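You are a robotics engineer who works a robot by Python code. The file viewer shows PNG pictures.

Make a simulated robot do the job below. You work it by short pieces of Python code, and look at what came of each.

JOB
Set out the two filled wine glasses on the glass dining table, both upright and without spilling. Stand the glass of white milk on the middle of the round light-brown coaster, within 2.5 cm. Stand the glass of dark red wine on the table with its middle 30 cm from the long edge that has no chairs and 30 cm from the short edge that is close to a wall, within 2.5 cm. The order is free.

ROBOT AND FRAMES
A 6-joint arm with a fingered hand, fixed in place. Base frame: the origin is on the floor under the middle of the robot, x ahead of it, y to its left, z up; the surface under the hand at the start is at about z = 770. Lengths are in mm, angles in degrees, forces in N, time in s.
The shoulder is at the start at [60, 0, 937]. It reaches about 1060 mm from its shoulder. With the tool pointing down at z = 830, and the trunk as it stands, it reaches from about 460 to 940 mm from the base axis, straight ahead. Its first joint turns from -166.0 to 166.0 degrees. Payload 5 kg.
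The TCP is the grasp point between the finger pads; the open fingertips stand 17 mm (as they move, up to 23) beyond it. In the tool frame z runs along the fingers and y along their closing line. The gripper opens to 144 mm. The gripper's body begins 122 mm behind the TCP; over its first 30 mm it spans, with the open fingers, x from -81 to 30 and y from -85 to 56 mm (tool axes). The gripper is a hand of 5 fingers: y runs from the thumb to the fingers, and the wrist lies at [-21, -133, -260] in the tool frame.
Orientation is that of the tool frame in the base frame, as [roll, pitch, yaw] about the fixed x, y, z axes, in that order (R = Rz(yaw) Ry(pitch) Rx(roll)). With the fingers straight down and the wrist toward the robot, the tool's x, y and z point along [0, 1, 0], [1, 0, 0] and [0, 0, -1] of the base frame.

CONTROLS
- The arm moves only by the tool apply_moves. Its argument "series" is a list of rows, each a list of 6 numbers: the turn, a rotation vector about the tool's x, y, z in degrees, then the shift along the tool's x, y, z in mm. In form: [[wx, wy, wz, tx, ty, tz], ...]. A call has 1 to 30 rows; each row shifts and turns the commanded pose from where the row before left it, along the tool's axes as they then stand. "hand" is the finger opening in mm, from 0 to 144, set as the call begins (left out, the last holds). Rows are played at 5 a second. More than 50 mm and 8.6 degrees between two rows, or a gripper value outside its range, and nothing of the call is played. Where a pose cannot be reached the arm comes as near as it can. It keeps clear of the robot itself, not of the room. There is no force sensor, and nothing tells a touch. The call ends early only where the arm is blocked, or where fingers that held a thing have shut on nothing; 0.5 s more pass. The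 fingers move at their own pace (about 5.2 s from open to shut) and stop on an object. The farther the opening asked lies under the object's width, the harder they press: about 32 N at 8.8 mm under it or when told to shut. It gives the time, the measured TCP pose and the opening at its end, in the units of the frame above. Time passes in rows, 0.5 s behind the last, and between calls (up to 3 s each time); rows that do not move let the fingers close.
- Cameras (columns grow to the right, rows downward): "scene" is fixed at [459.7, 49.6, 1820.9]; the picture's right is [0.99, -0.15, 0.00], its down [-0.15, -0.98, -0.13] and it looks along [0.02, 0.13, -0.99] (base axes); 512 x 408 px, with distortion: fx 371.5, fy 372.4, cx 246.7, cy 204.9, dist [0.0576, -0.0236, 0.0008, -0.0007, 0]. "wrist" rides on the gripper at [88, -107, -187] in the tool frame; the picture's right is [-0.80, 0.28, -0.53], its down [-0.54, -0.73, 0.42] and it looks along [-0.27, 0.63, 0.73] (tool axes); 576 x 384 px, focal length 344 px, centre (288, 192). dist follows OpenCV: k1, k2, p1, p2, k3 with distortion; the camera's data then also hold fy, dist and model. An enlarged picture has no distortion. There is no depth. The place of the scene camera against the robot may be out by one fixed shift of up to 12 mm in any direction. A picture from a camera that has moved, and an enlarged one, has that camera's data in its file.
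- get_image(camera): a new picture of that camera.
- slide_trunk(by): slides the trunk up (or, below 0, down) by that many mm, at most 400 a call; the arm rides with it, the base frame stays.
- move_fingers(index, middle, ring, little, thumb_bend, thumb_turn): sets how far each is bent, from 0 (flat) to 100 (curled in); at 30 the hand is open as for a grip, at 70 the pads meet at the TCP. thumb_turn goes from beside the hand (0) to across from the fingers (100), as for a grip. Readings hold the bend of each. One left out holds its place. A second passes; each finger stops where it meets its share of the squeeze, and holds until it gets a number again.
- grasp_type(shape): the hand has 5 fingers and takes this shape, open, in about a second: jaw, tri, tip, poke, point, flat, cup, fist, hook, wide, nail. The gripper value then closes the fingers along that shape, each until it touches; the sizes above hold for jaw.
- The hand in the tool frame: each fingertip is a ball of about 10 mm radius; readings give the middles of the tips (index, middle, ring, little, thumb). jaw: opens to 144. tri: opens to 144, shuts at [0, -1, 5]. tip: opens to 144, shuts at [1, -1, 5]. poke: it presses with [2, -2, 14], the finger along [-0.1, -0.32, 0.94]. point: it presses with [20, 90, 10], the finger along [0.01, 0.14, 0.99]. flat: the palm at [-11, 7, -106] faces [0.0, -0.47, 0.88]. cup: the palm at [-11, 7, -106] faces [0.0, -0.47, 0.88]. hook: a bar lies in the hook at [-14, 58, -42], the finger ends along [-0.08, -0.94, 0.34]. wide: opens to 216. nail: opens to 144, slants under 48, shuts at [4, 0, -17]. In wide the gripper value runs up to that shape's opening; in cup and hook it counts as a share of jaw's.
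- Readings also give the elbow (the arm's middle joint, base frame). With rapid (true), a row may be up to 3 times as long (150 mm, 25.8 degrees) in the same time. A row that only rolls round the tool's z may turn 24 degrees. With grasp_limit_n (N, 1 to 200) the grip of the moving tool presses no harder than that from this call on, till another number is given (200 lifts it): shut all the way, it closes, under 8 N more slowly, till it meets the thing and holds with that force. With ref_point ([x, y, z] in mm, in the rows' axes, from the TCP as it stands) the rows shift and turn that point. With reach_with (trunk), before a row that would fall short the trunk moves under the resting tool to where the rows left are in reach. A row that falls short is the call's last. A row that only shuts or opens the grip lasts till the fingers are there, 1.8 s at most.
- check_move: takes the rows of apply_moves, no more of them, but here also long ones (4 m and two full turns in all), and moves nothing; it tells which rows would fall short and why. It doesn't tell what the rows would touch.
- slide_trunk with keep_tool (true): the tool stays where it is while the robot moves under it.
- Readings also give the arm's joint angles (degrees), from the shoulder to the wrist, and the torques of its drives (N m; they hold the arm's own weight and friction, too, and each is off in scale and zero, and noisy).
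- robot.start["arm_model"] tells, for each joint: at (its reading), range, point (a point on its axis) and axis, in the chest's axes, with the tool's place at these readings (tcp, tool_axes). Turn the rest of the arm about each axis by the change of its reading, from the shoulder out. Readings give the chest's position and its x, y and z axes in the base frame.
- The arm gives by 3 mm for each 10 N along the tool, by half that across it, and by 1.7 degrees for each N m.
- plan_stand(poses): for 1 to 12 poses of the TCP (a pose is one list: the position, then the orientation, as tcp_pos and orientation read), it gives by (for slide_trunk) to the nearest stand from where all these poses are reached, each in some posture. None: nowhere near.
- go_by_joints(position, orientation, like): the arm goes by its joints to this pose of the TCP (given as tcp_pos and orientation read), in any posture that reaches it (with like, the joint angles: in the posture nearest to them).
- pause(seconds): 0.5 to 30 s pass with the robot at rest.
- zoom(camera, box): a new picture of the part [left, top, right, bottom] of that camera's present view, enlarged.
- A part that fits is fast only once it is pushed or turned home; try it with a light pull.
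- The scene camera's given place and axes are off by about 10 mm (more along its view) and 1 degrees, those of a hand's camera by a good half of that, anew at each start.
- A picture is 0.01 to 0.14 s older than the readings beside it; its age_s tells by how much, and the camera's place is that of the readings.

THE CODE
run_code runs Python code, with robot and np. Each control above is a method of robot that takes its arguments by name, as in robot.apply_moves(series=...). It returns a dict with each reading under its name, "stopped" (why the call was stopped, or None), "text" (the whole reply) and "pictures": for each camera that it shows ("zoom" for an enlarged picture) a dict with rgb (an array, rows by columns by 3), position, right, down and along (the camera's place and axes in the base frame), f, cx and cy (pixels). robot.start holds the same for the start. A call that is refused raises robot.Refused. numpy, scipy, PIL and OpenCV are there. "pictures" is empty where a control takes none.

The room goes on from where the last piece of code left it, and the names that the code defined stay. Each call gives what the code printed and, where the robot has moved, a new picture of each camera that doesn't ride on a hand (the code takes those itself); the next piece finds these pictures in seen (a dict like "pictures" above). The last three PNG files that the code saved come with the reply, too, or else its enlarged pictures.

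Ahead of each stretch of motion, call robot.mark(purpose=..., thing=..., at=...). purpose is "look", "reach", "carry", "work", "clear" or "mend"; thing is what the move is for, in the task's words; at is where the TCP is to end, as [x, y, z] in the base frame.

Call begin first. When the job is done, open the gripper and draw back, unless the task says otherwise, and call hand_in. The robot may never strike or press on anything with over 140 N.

Request:
begin()

```text
The code runs in /workdir/runs/start0.
clock: 0.0
tcp_pos: [580.8, 109.3, 994.5]
orientation: [180.0, 0.0, 90.1]
finger_gap: 143.5
shape: jaw
bend: [30.0, 30.0, 30.0, 30.0, 30.0, 97.0]
fingertips: [[9.3, 80.6, 4.7], [-16.1, 81.1, 6.6], [-38.7, 82.8, -0.5], [-61.3, 79.8, -26.1], [0.5, -83.1, 3.2]]
joint angles: [-12.6, -8.5, 0.0, 109.1, -24.3, 50.8, 4.7]
joint torques: [0.73, -18.08, -2.16, -19.07, -0.18, -2.09, 0.03]
elbow: [47.2, -4.8, 1293.1]
trunk travel left (down, up): [-346.0, 244.0]
chest position: [1.0, 0.5, 936.4]
chest axes: [[1.0, 0.0004, -0.0006], [-0.0004, 1.0, -0.0006], [0.0006, 0.0006, 1.0]]
at 0 s; pictures: scene
```

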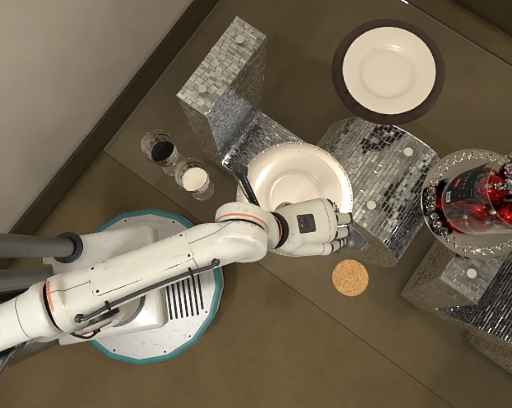

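```python
from PIL import Image
import json
print({k:v for k,v in robot.start.items() if k!='pictures'})
for k,p in robot.start['pictures'].items():
    print(k,{a:b for a,b in p.items() if a!='rgb'})
def save(p,name,s=1):
    im=Image.fromarray(np.asarray(p['rgb']).astype('uint8'))
    if s!=1: im=im.resize((int(im.width*s),int(im.height*s)),Image.LANCZOS)
    im.save(name)
s0=robot.get_image(camera='scene')['pictures']['scene']
save(s0,'s0.png',2.5)
w0=robot.get_image(camera='wrist')['pictures']['wrist']
print({a:b for a,b in w0.items() if a!='rgb'})
save(w0,'w0.png',2)
zg=robot.zoom(camera='scene',box=[125,115,235,205])['pictures']['zoom']
print({a:b for a,b in zg.items() if a!='rgb'},zg['rgb'].shape)
save(zg,'zg.png',1)
```

```text
{'stopped': None, 'text': 'clock: 0.0\ntcp_pos: [580.8, 109.3, 994.5]\norientation: [180.0, 0.0, 90.1]\nfinger_gap: 143.5\nshape: jaw\nbend: [30.0, 30.0, 30.0, 30.0, 30.0, 97.0]\nfingertips: [[9.3, 80.6, 4.7], [-16.1, 81.1, 6.6], [-38.7, 82.8, -0.5], [-61.3, 79.8, -26.1], [0.5, -83.1, 3.2]]\njoint angles: [-12.6, -8.5, 0.0, 109.1, -24.3, 50.8, 4.7]\njoint torques: [0.73, -18.08, -2.16, -19.07, -0.18, -2.09, 0.03]\nelbow: [47.2, -4.8, 1293.1]\ntrunk travel left (down, up): [-346.0, 244.0]\nchest position: [1.0, 0.5, 936.4]\nchest axes: [[1.0, 0.0004, -0.0006], [-0.0004, 1.0, -0.0006], [0.0006, 0.0006, 1.0]]', 'clock': 0.0, 'tcp_pos': [580.8, 109.3, 994.5], 'orientation': [180.0, 0.0, 90.1], 'finger_gap': 143.5, 'shape': 'jaw', 'bend': [30.0, 30.0, 30.0, 30.0, 30.0, 97.0], 'fingertips': [[9.3, 80.6, 4.7], [-16.1, 81.1, 6.6], [-38.7, 82.8, -0.5], [-61.3, 79.8, -26.1], [0.5, -83.1, 3.2]], 'joint angles': [-12.6, -8.5, 0.0, 109.1, -24.3, 50.8, 4.7], 'joint torques': [0.73, -18.08, -2.16, -19.07, -0.18, -2.09, 0.03], 'elbow': [47.2, -4.8, 1293.1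], 'trunk travel left (down, up)': [-346.0, 244.0], 'chest position': [1.0, 0.5, 936.4], 'chest axes': [[1.0, 0.0004, -0.0006], [-0.0004, 1.0, -0.0006], [0.0006, 0.0006, 1.0]], 'arm_model': {'at': [-12.57, -8.52, 0.0, 109.1, -24.28, 50.79, 4.68], 'range': [[-164.0, 164.0], [-84.0, 118.0], [0.0, 0.0], [2.0, 147.0], [-164.0, 164.0], [-164.0, 164.0], [-172.0, 172.0]], 'point': [[59.5, -0.5, -171.4], [59.4, -0.6, 0.3], [44.0, -4.1, 105.2], [45.9, -3.8, 355.9], [178.8, 25.9, 370.3], [446.5, 85.6, 319.3], [488.7, 85.6, 263.4]], 'axis': [[0.0006, 0.0006, -1.0], [-0.2176, 0.976, 0.0005], [0.0, 0.0, 0.0], [-0.2176, 0.976, 0.0005], [0.9595, 0.214, -0.183], [0.2445, 0.8634, -0.4413], [0.6023, 0.0007, -0.7983]], 'slides': [False, False, False, False, False, False, False], 'tcp': [580.0, 107.1, 59.2], 'tool_axes': [[-0.0004, 1.0, 0.0006], [1.0, 0.0004, 0.0006], [0.0006, 0.0006, -1.0]]}}
scene {'position': array([ 459.7,   49.6, 1820.9]), 'right': array([ 0.9879, -0.155 ,  0.    ]), 'down': array([-0.1536, -0.9789, -0.1345]), 'along': array([ 0.0209,  0.1329, -0.9909]), 'f': 371.5, 'cx': 246.7, 'cy': 204.9, 'fy': 372.4, 'dist': array([ 0.0576, -0.0236,  0.0008, -0.0007,  0.    ]), 'model': 'radial', 'age_s': 0.059}
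wrist {'position': array([ 473.5,  195.6, 1182.7]), 'right': array([ 0.2853, -0.7951,  0.5353]), 'down': array([-0.7246, -0.5445, -0.4225]), 'along': array([ 0.6273, -0.2674, -0.7314]), 'f': 344.3, 'cx': 288.0, 'cy': 192.0, 'age_s': 0.041}
{'position': array([ 473.5,  195.6, 1182.7]), 'right': array([ 0.2853, -0.7951,  0.5353]), 'down': array([-0.7246, -0.5445, -0.4225]), 'along': array([ 0.6273, -0.2674, -0.7314]), 'f': 344.3, 'cx': 288.0, 'cy': 192.0, 'age_s': 0.041}
{'position': array([ 459.7,   49.6, 1820.9]), 'right': array([ 0.9879, -0.155 ,  0.    ]), 'down': array([-0.1536, -0.9789, -0.1345]), 'along': array([ 0.0209,  0.1329, -0.9909]), 'f': 1700.2, 'cx': 559.3, 'cy': 409.1, 'age_s': 0.059} (410, 512, 3)
at 0 s; pictures: s0.png, w0.png, zg.png
```

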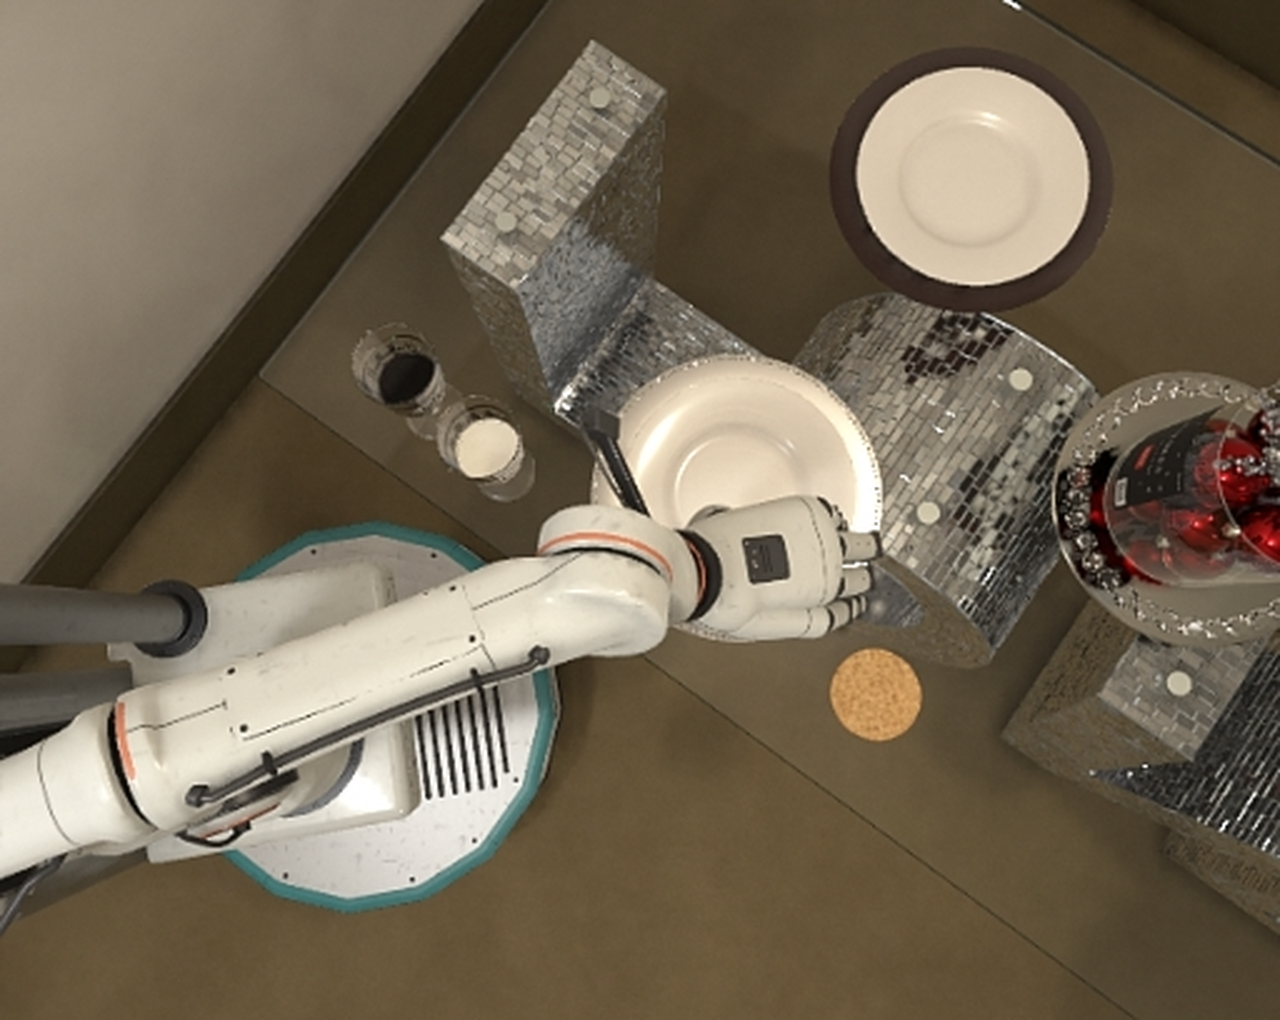

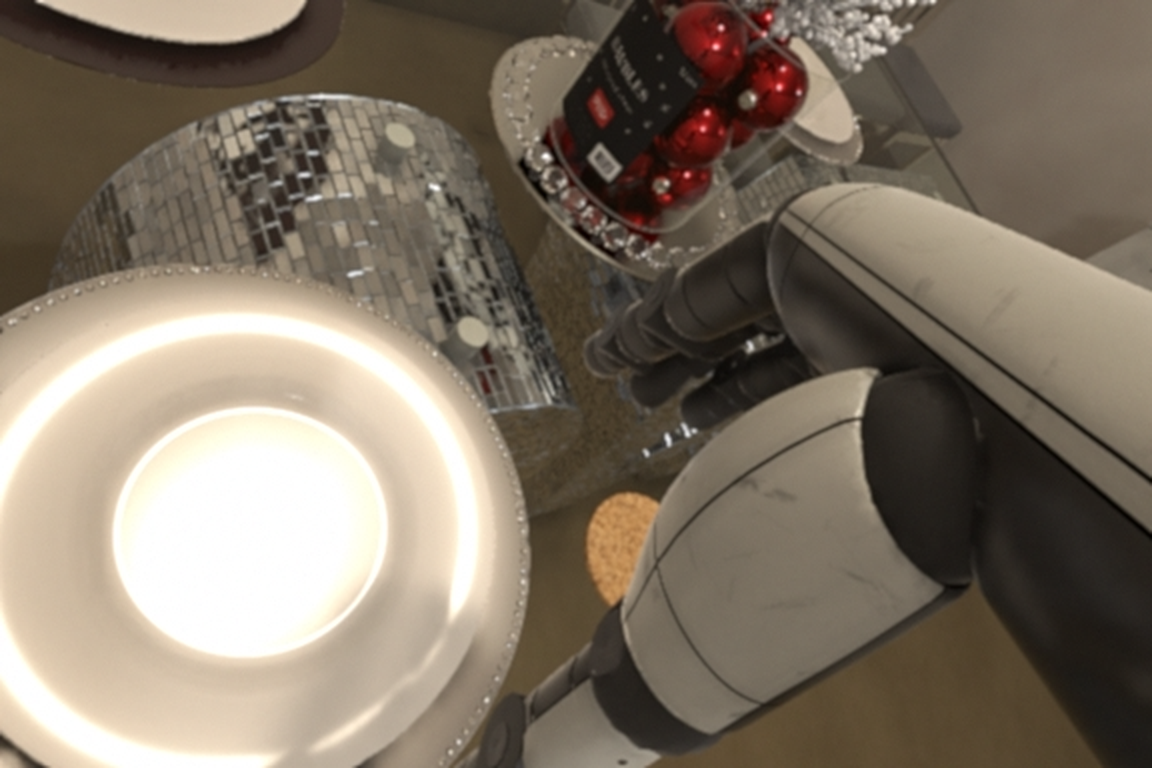

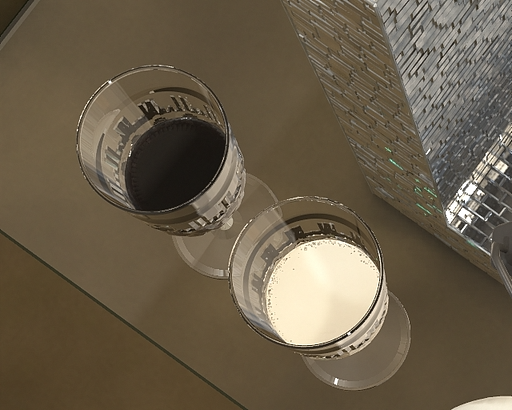

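```python
import cv2
def Z(box,cam='scene'):
    return robot.zoom(camera=cam,box=box)['pictures']['zoom']
def ray(p,u,v):
    if 'dist' in p and p.get('dist') is not None:
        K=np.array([[p['f'],0,p['cx']],[0,p.get('fy',p['f']),p['cy']],[0,0,1]])
        x,y=cv2.undistortPoints(np.array([[[u,v]]],float),K,np.array(p['dist'],float))[0,0]
    else:
        x=(u-p['cx'])/p['f'];y=(v-p['cy'])/p['f']
    d=np.array(p['along'])+x*np.array(p['right'])+y*np.array(p['down'])
    return np.array(p['position']),d/np.linalg.norm(d)
def hit(p,u,v,z):
    o,d=ray(p,u,v);return o+d*(z-o[2])/d[2]
def proj(p,P):
    P=np.atleast_2d(P)-np.array(p['position'])
    x=P@p['right']/(P@p['along']);y=P@p['down']/(P@p['along'])
    if 'dist' in p and p.get('dist') is not None:
        k1,k2,p1,p2,k3=p['dist'];r2=x*x+y*y;g=1+k1*r2+k2*r2*r2+k3*r2**3
        x,y=x*g+2*p1*x*y+p2*(r2+2*x*x),y*g+p1*(r2+2*y*y)+2*p2*x*y
    return np.c_[p['cx']+p['f']*x,p['cy']+p.get('fy',p['f'])*y]
za=Z([132,120,196,184]);zb=Z([162,147,226,211]);zc=Z([315,245,385,315])
for n,z in (('za',za),('zb',zb),('zc',zc)):
    print(z['rgb'].shape,z['f'],z['cx'],z['cy']);save(z,n+'.png',2)
```

```text
(410, 512, 3) 2389.9 785.1 543.0
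(410, 512, 3) 2386.9 593.6 370.6
(410, 512, 3) 2192.9 -349.5 -234.1
at 0 s; pictures: za.png, zb.png, zc.png
```

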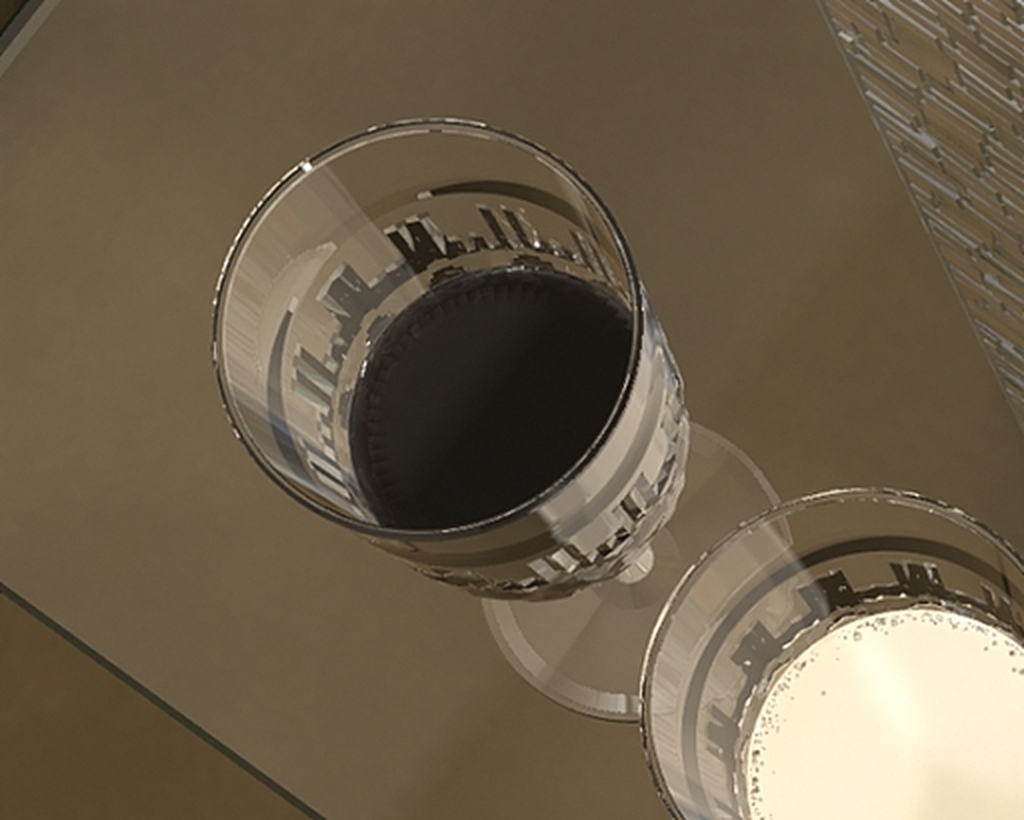

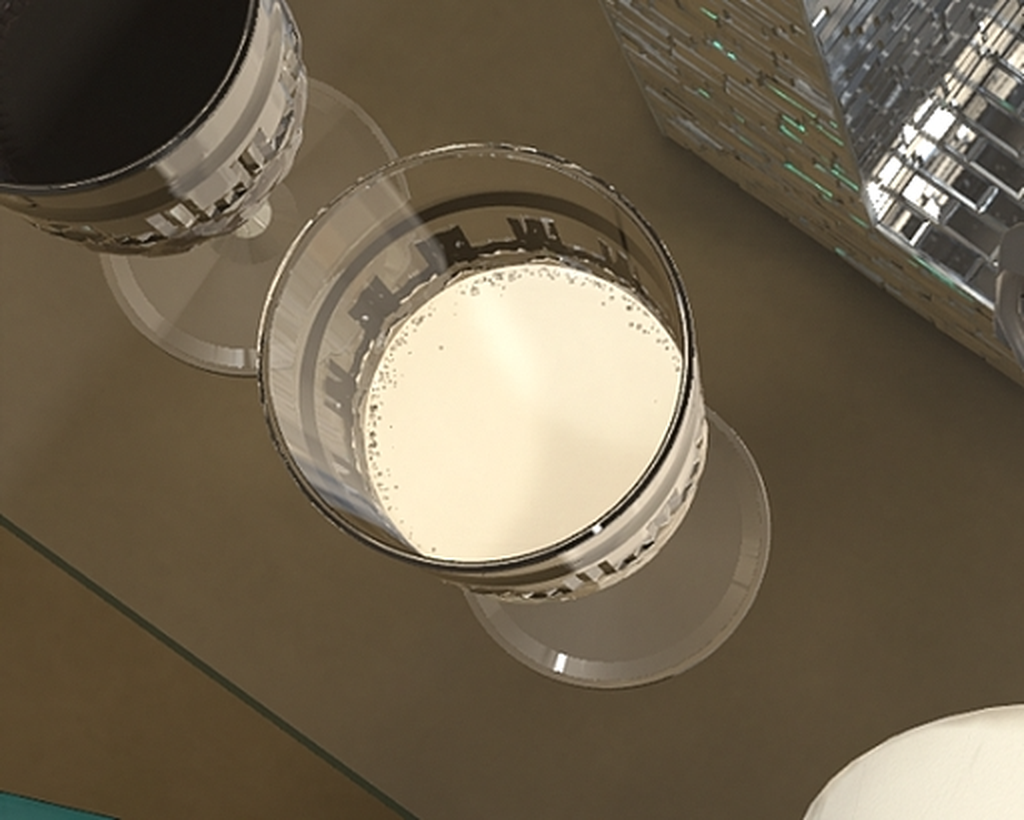

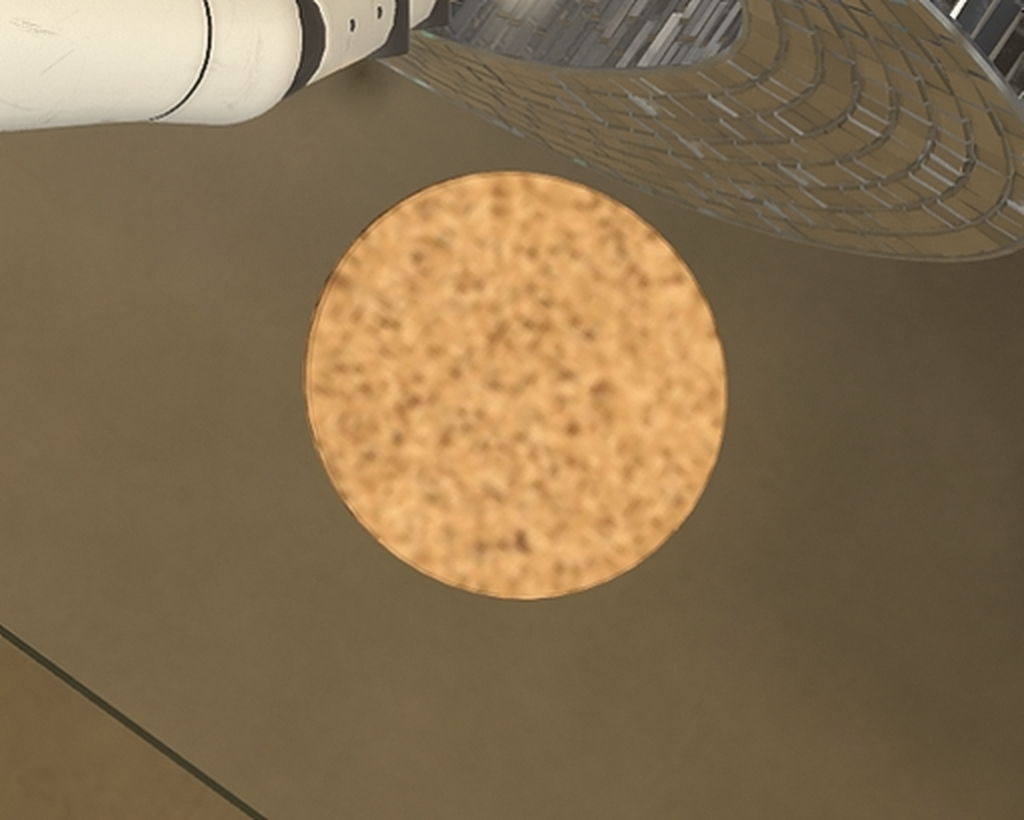

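```python
np.set_printoptions(precision=1,suppress=True)
def circ(P):
    P=np.array(P)[:,:2];A=np.c_[2*P,np.ones(len(P))];s=np.linalg.lstsq(A,(P**2).sum(1),rcond=None)[0]
    r=np.sqrt(s[2]+s[0]**2+s[1]**2);return s[:2],r,np.std(np.linalg.norm(P-s[:2],axis=1))
def cz(p,pts,z,s=2): return circ([hit(p,(u+.5)/s-.5,(v+.5)/s-.5,z) for u,v in pts])
w_rim=[(213,340),(430,118),(642,320),(420,540),(306,163),(560,158),(260,470),(570,490)]
w_foot=[(482,600),(520,677),(620,722),(700,425),(760,470),(790,530)]
m_rim=[(258,370),(480,143),(695,350),(470,573),(330,202),(620,190),(310,505),(620,525)]
m_foot=[(465,593),(520,662),(610,690),(700,660),(771,530),(750,450),(710,408)]
co=[(304,380),(515,169),(728,390),(525,601),(370,226),(670,238),(365,535),(670,540)]
print('coaster',cz(zc,co,775))
print('wfoot',cz(za,w_foot,772));print('mfoot',cz(zb,m_foot,772))
for z in (900,920,930,940,950,960,980):
    print(z,cz(za,w_rim,z),cz(zb,m_rim,z))
for pt in [(104,150.5),(220,0),(453,408),(400,0),(512,66)]:
    print(pt,hit(s0,*pt,770))
zd=Z([70,110,150,174]);ze=Z([160,0,280,96]);zf=Z([380,0,512,105])
for n,z in (('zd',zd),('ze',ze),('zf',zf)):
    save(z,n+'.png',2)
```

```text
coaster (array([732. , -53.4]), np.float64(49.86856992557391), np.float64(0.3596185767902744))
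wfoot (array([292.6, 339.1]), np.float64(35.48286397199865), np.float64(0.15098754556305782))
mfoot (array([362.3, 256.9]), np.float64(35.47942453484587), np.float64(0.17723864914367277))
900 (array([278.5, 358.2]), np.float64(43.11157018393885), np.float64(0.43443828140950475)) (array([352.9, 270.1]), np.float64(43.369440226569175), np.float64(0.3570543514539205))
920 (array([282.5, 351.5]), np.float64(42.17527807439404), np.float64(0.4250032009140156)) (array([355.2, 265.3]), np.float64(42.42754772517896), np.float64(0.3492998862250497))
930 (array([284.4, 348.2]), np.float64(41.70713201962178), np.float64(0.42028566066623807)) (array([356.3, 262.9]), np.float64(41.956601474479925), np.float64(0.3454226536106118))
940 (array([286.4, 344.8]), np.float64(41.23898596484991), np.float64(0.4155681204185152)) (array([357.5, 260.5]), np.float64(41.48565522378599), np.float64(0.34154542099617907))
950 (array([288.4, 341.5]), np.float64(40.7708399100788), np.float64(0.41085058017076925)) (array([358.7, 258.1]), np.float64(41.01470897309094), np.float64(0.3376681883817451))
960 (array([290.3, 338.1]), np.float64(40.30269385530685), np.float64(0.4061330399230112)) (array([359.8, 255.7]), np.float64(40.54376272239214), np.float64(0.3337909557673093))
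980 (array([294.3, 331.4]), np.float64(39.3664017457594), np.float64(0.39669795942752906)) (array([362.1, 250.9]), np.float64(39.60187022100047), np.float64(0.3260364905384277))
(104, 150.5) [ 99.7 410.6 770. ]
(220, 0) [499.2 822.5 770. ]
(453, 408) [ 929.2 -416.6  770. ]
(400, 0) [1036.3  734.6  770. ]
(512, 66) [1313.8  475.3  770. ]
at 0 s; pictures: zd.png, ze.png, zf.png
```

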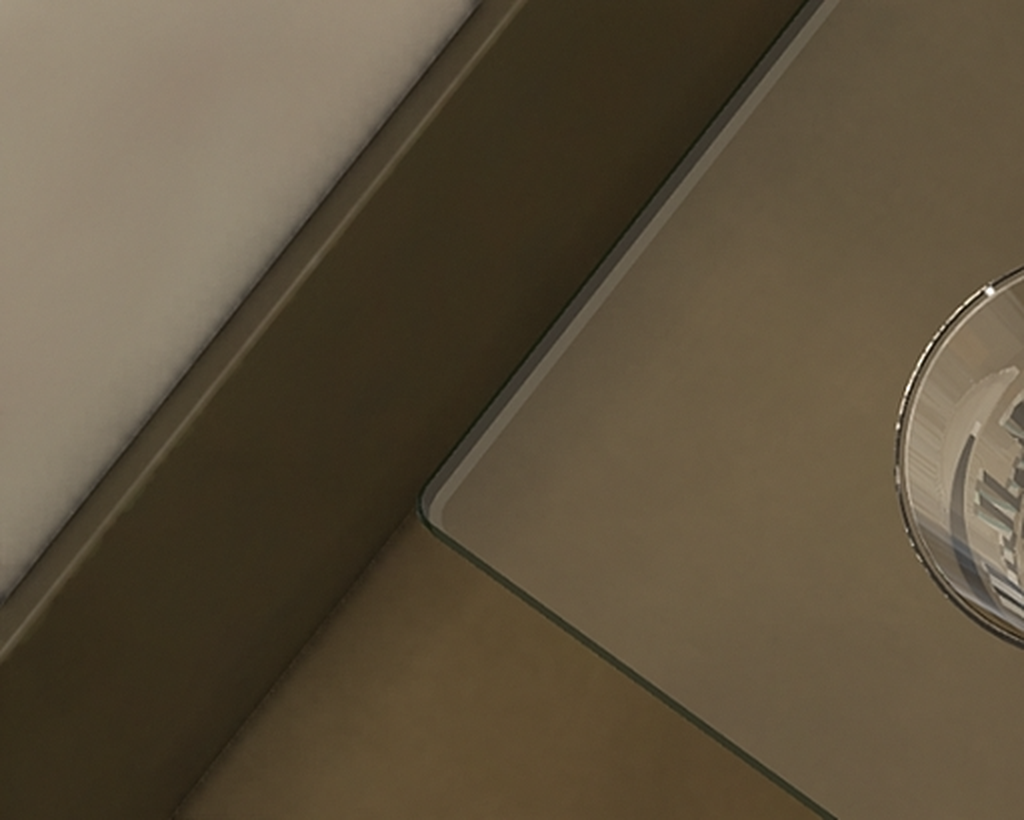

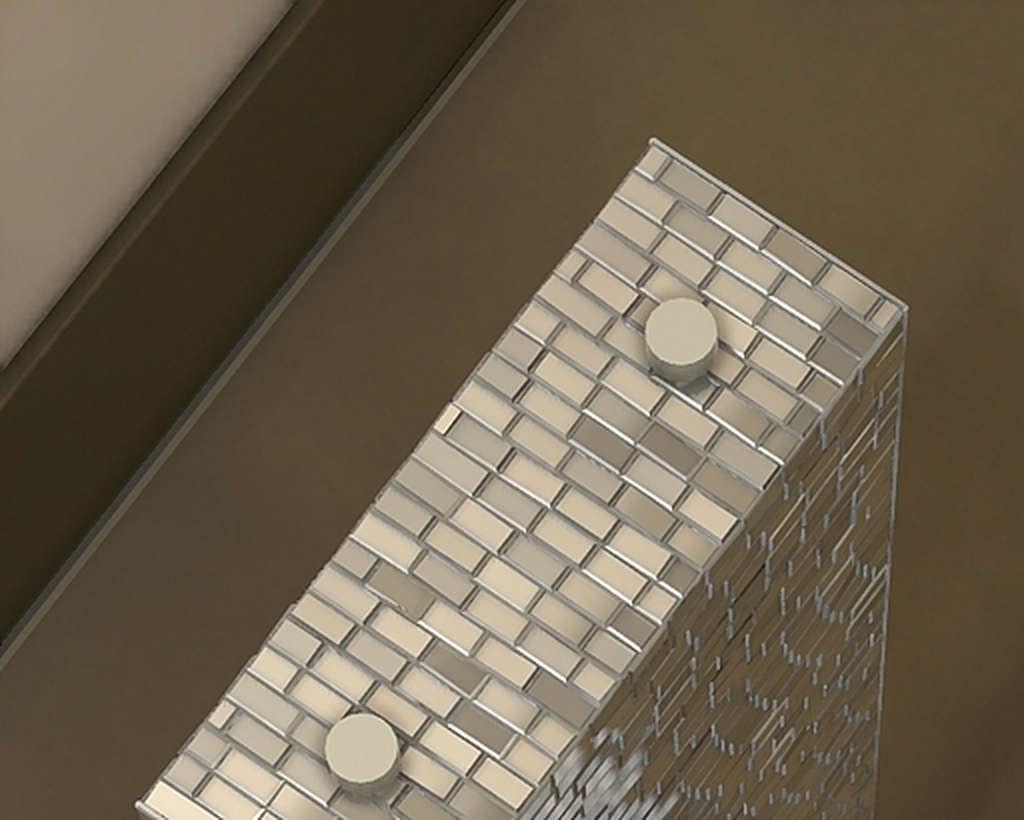

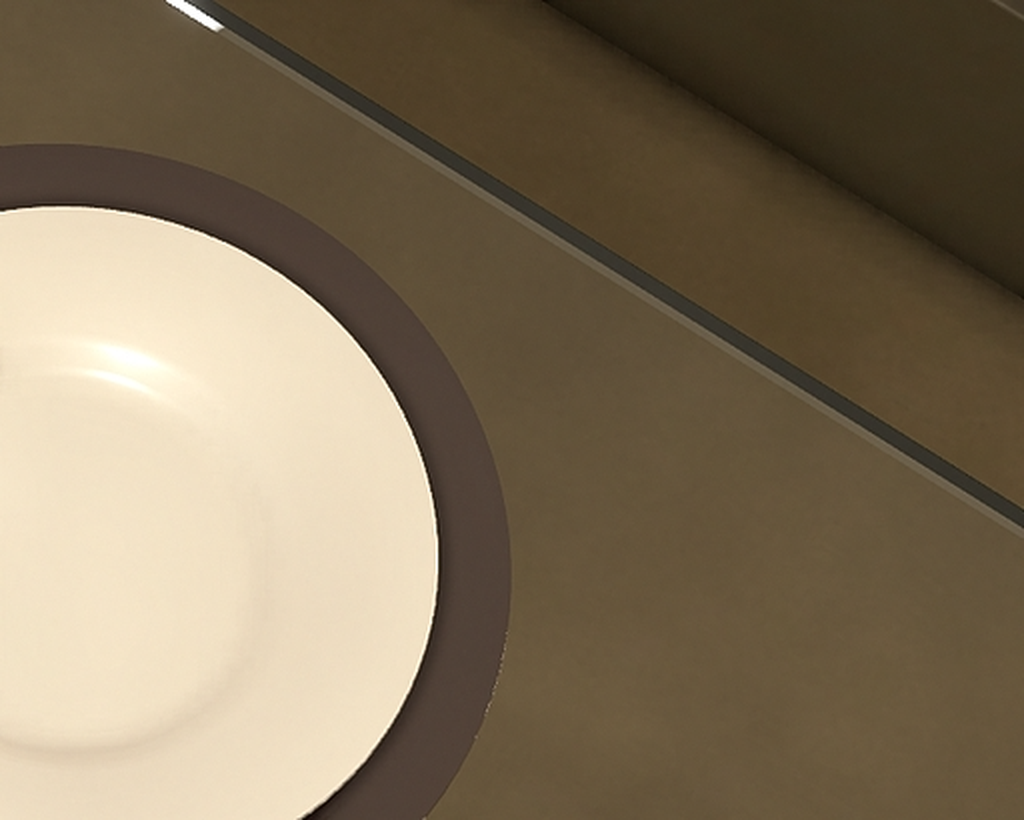

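```python
wa=Z([380,0,576,130],'wrist');wb=Z([150,0,346,130],'wrist');wc=Z([330,220,576,384],'wrist')
for n,z in (('wa',wa),('wb',wb),('wc',wc)):
    save(z,n+'.png',2)
```

```text
at 0 s; pictures: wa.png, wb.png, wc.png
```

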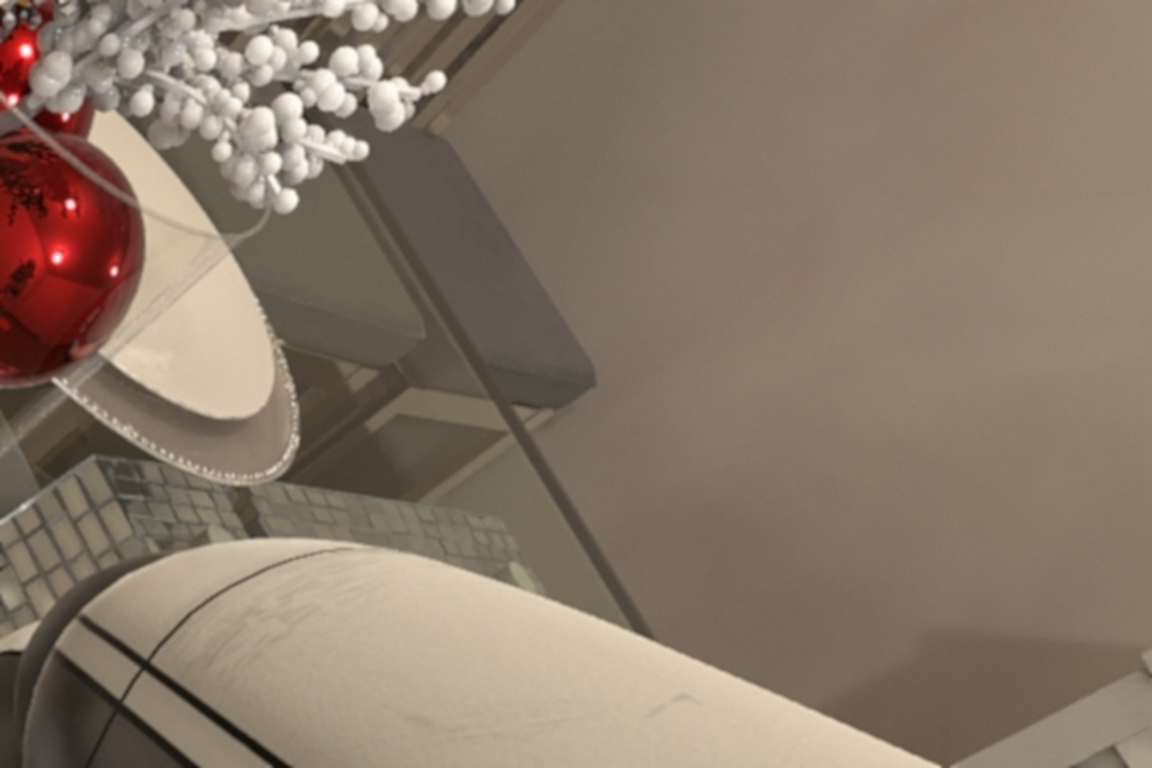

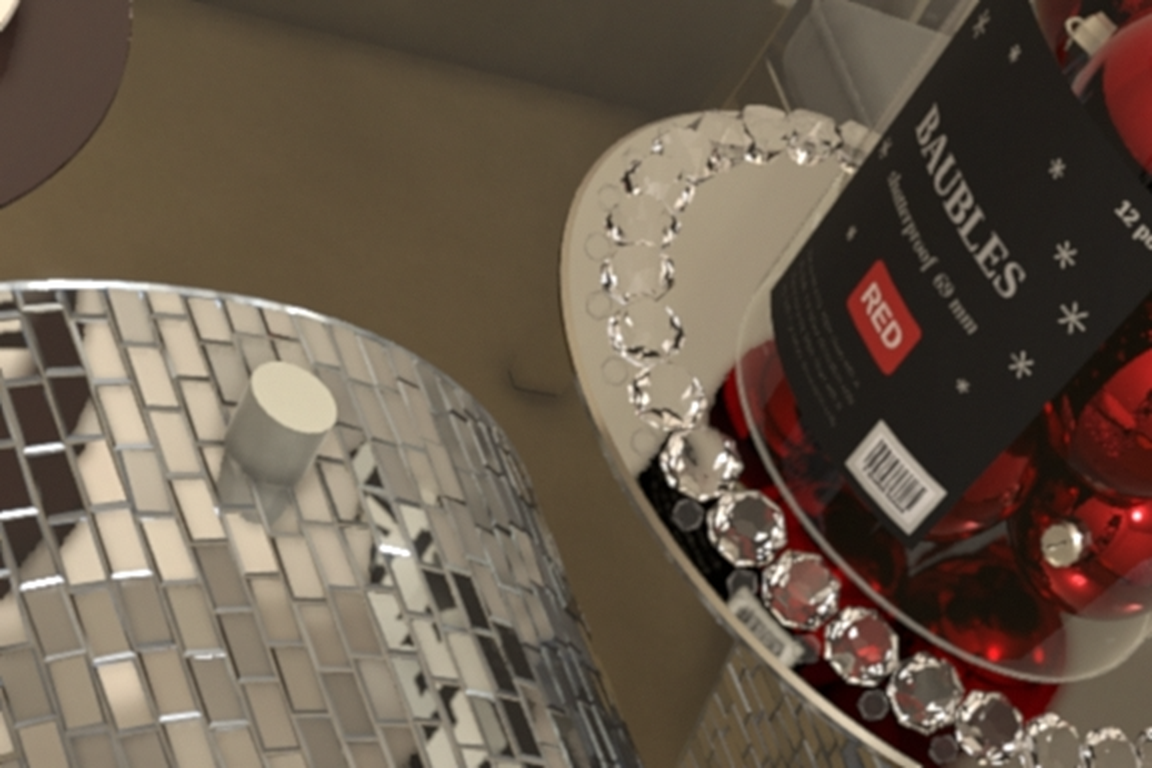

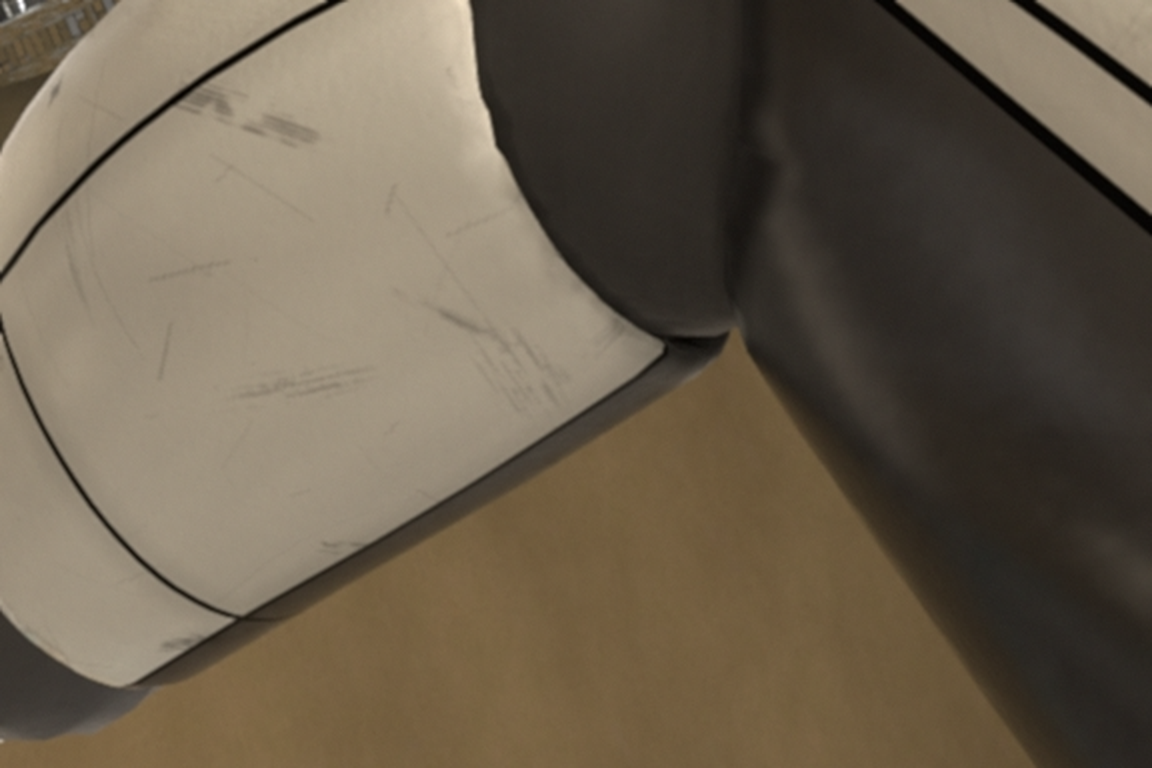

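```python
def h2(p,u,v,z,s=2): return hit(p,(u+.5)/s-.5,(v+.5)/s-.5,z)
near=[h2(zd,430,535,768),h2(zd,825,819,768),h2(zc,0,637,768),h2(zc,250,819,768)]
short=[h2(zd,424,486,768),h2(zd,806,0,768),h2(ze,0,645,768),h2(ze,507,0,768)]
far=[h2(zf,205,0,768),h2(zf,1023,510,768)]
print(near,short,far,sep='\n')
def line(P):
    P=np.array(P)[:,:2];c=P.mean(0);d=np.linalg.svd(P-c)[2][0];d*=np.sign(d[0]);return c,d
cn,dn=line(near);cs,ds=line(short)
t=np.linalg.solve(np.c_[dn,-ds],cs-cn);C=cn+t[0]*dn
print('corner',C,np.degrees(np.arctan2(dn[1],dn[0])),np.degrees(np.arctan2(ds[1],ds[0])))
def tb(P): return np.array([(P[:2]-C)@dn,(P[:2]-C)@ds])
print('far',[tb(f) for f in far])
print('target',C+300*dn+300*ds, proj(s0,np.r_[C+300*dn+300*ds,770]))
print('end edge',tb(h2(wa,650,635,770)),tb(h2(wa,350,170,770)))
print('chair end',tb(h2(wa,595,385,850)))
print('chair side', tb(h2(wb,530,385,0)),tb(h2(wb,830,70,450)),tb(h2(wb,830,70,700)))
print('wine',tb(np.array([292,339])),'milk',tb(np.array([362,257])),'coaster',tb(np.array([732,-53])))
plate=[(590,500),(640,385),(730,355),(830,392),(884,490),(740,643)]
print('plate',cz(s0,plate,785,2.5))
print('centre piece',cz(s0,[(1053,500),(1100,400),(1180,372),(1100,610),(1200,645)],800,2.5))
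wd=Z([260,0,340,54],'wrist');save(wd,'wd.png',2)
zh=Z([215,125,365,275]);save(zh,'zh.png',2)
zi=Z([400,130,512,280]);save(zi,'zi.png',2)
```

```text
[array([ 97.9, 407.7, 768. ]), array([178.7, 328.6, 768. ]), array([603.1, -92.5, 768. ]), array([ 653.3, -142.3,  768. ])]
[array([ 97.8, 419.3, 768. ]), array([196.5, 520.3, 768. ]), array([286.5, 611.8, 768. ]), array([497.2, 827.4, 768. ])]
[array([1055.8,  734.1,  768. ]), array([1318.1,  479.5,  768. ])]
corner [ 92.3 413.7] -44.741193388587774 45.60959466264763
far [array([458.8, 903. ]), array([824.3, 904.5])]
target [515.3 416.9] [[246.  127.4]]
end edge [1891.3  439.5] [1863.6  822.7]
chair end [1762.9  557.5]
chair side [1471.3 1253.1] [1452.6 1144.6] [1101.7  791.9]
wine [194.4  86.3] milk [301.8  76.7] coaster [782.9 114. ]
plate (array([615.9, 187.2]), np.float64(164.6105390601491), np.float64(1.780821414534975))
centre piece (array([1101.8,   95.9]), np.float64(150.5064756194217), np.float64(2.1875805457732853))
at 0 s; pictures: wd.png, zh.png, zi.png
```

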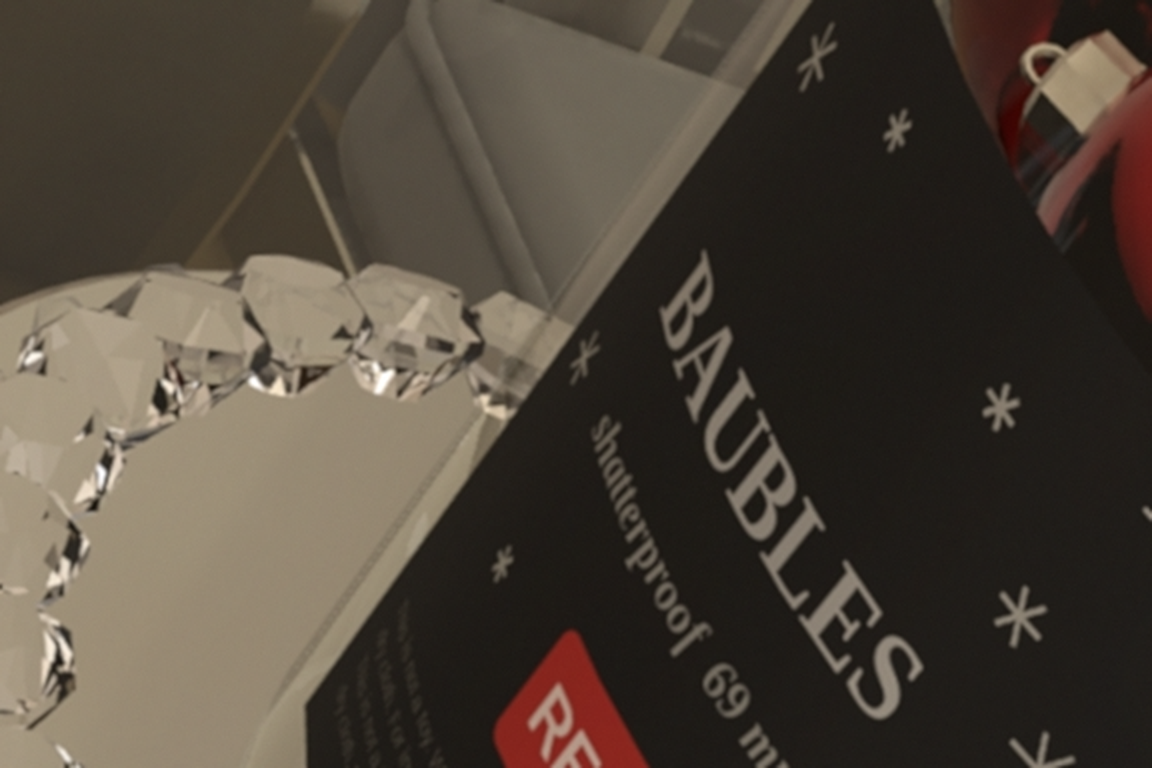

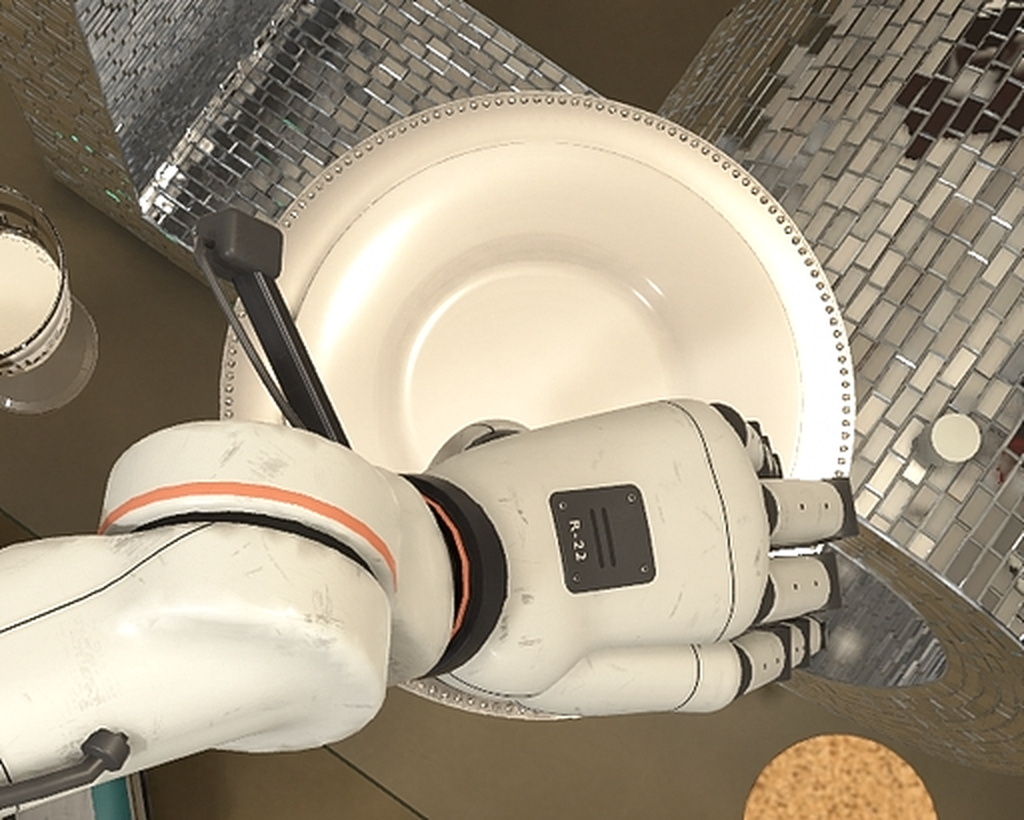

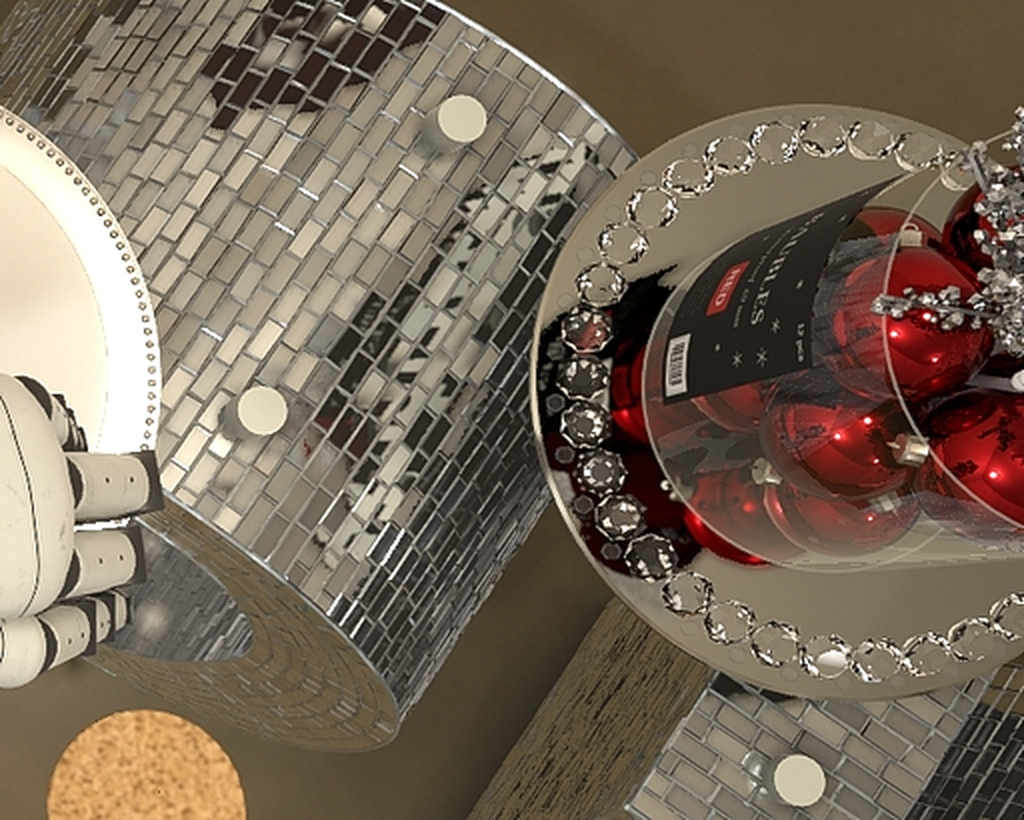

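```python
we=Z([170,50,260,110],'wrist');wf=Z([200,140,290,200],'wrist');wg=Z([265,235,385,315],'wrist')
for n,z in (('we',we),('wf',wf),('wg',wg)):
    save(z,n+'.png',2)
```

```text
at 0 s; pictures: we.png, wf.png, wg.png
```

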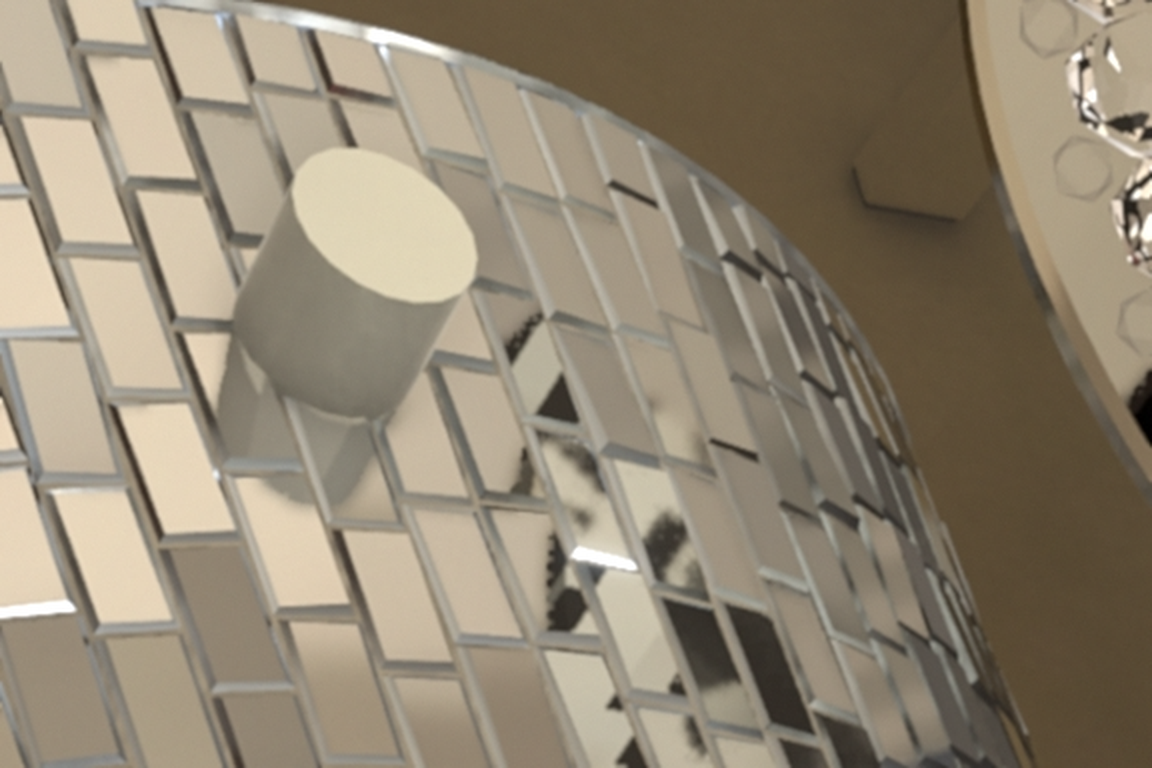

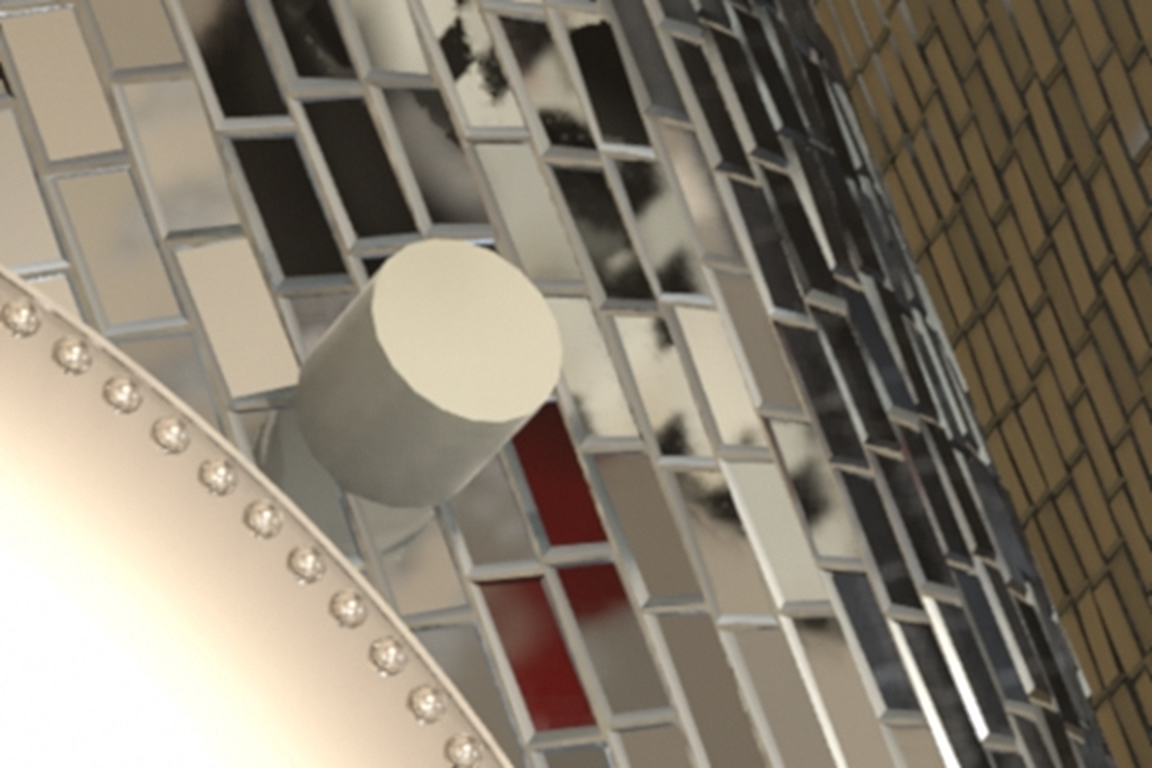

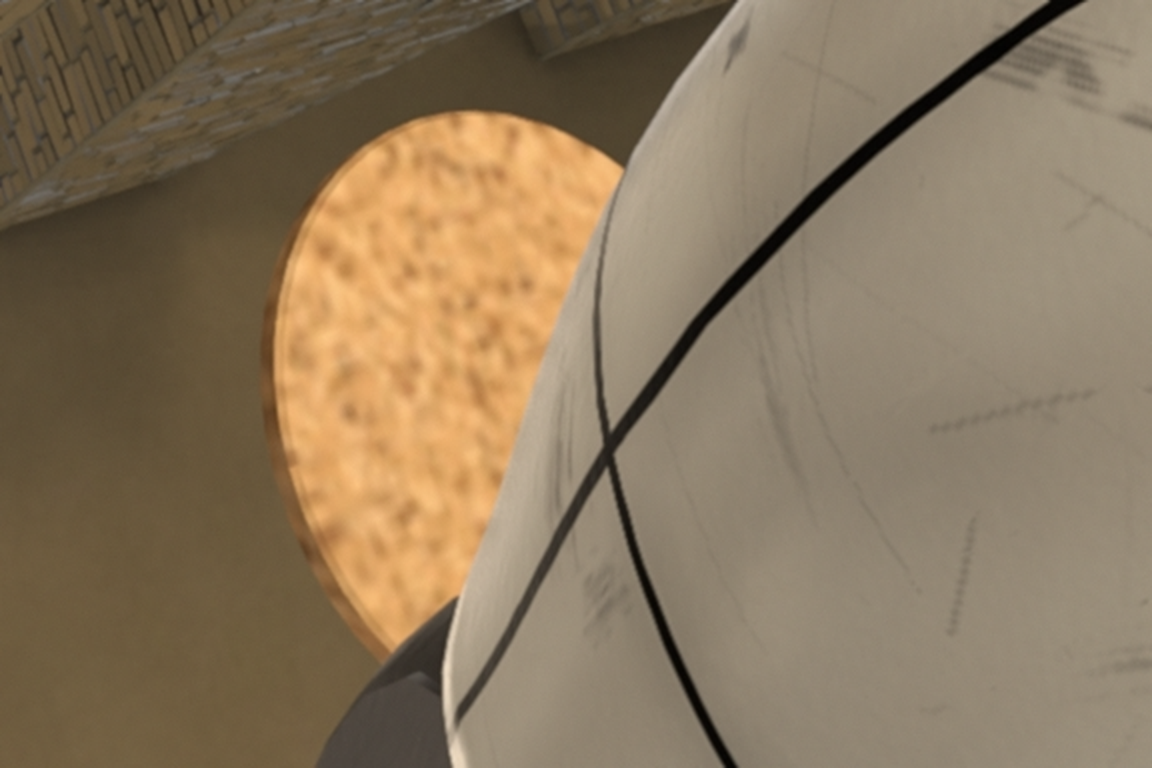

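```python
from scipy.spatial.transform import Rotation as Rot, Slerp
print('stud far',h2(we,384,225,758),h2(zi,461,119,758))
print('stud near',h2(wf,467,331,758),h2(zi,262,411,758))
co_w=[(395,645),(325,552),(285,450),(273,360),(295,245),(350,160),(470,110),(560,130),(620,167)]
print('coaster',cz(wg,co_w,775),cz(zc,co,775))
def Rdown(az): # tool y at azimuth az, z down
    return Rot.from_euler('xyz',[180,0,90+az],degrees=True)
poses=[[362,257,1020,180,0,130],[362,257,925,180,0,130],[732,-53,930,180,0,90],[292,339,925,180,0,145],[515,417,925,180,0,133]]
print(robot.plan_stand(poses=poses)['text'])
cur_p=np.array(robot.start['tcp_pos']);cur_R=Rot.from_euler('xyz',robot.start['orientation'],degrees=True)
def rows_from(p,R,seq):
    rows=[]
    for q,S in seq:
        rows.append(list(np.r_[(R.inv()*S).as_rotvec(degrees=True),R.inv().apply(np.array(q)-p)].astype(float)))
        p,R=np.array(q,float),S
    return [[float(x) for x in r] for r in rows]
seq=[(q[:3],Rot.from_euler('xyz',q[3:],degrees=True)) for q in poses]
print(robot.check_move(series=rows_from(cur_p,cur_R,seq))['text'])
# overlay fingertips
from PIL import ImageDraw
def overlay(p,pts,name,s=2,r=3):
    im=Image.fromarray(np.asarray(p['rgb']).astype('uint8'));im=im.resize((im.width*s,im.height*s),Image.LANCZOS);d=ImageDraw.Draw(im)
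    for (u,v) in proj(p,pts):
        u=(u+.5)*s-.5;v=(v+.5)*s-.5
        d.ellipse([u-r,v-r,u+r,v+r],outline=(0,255,0))
    im.save(name)
tips=cur_R.apply(np.array(robot.start['fingertips']))+cur_p
overlay(w0,tips,'o1.png');overlay(zh,np.vstack([tips,w0['position']]),'o2.png')
```

```text
stud far [958.  274.4 758. ] [970.9 273.6 758. ]
stud near [822.1 137.3 758. ] [835.  136.2 758. ]
coaster (array([719.6, -52.1]), np.float64(48.378473409705464), np.float64(0.18662189111681035)) (array([732. , -53.4]), np.float64(49.86856992557391), np.float64(0.3596185767902744))
by: 0.0
every row is in reach
fingertips at the last pose, as now bent (base frame): [[568.0, 477.0, 921.0], [586.0, 460.0, 920.0], [603.0, 444.0, 926.0], [615.0, 425.0, 952.0], [454.0, 359.0, 923.0]]
at 0 s; pictures: scene, o1.png, o2.png
```

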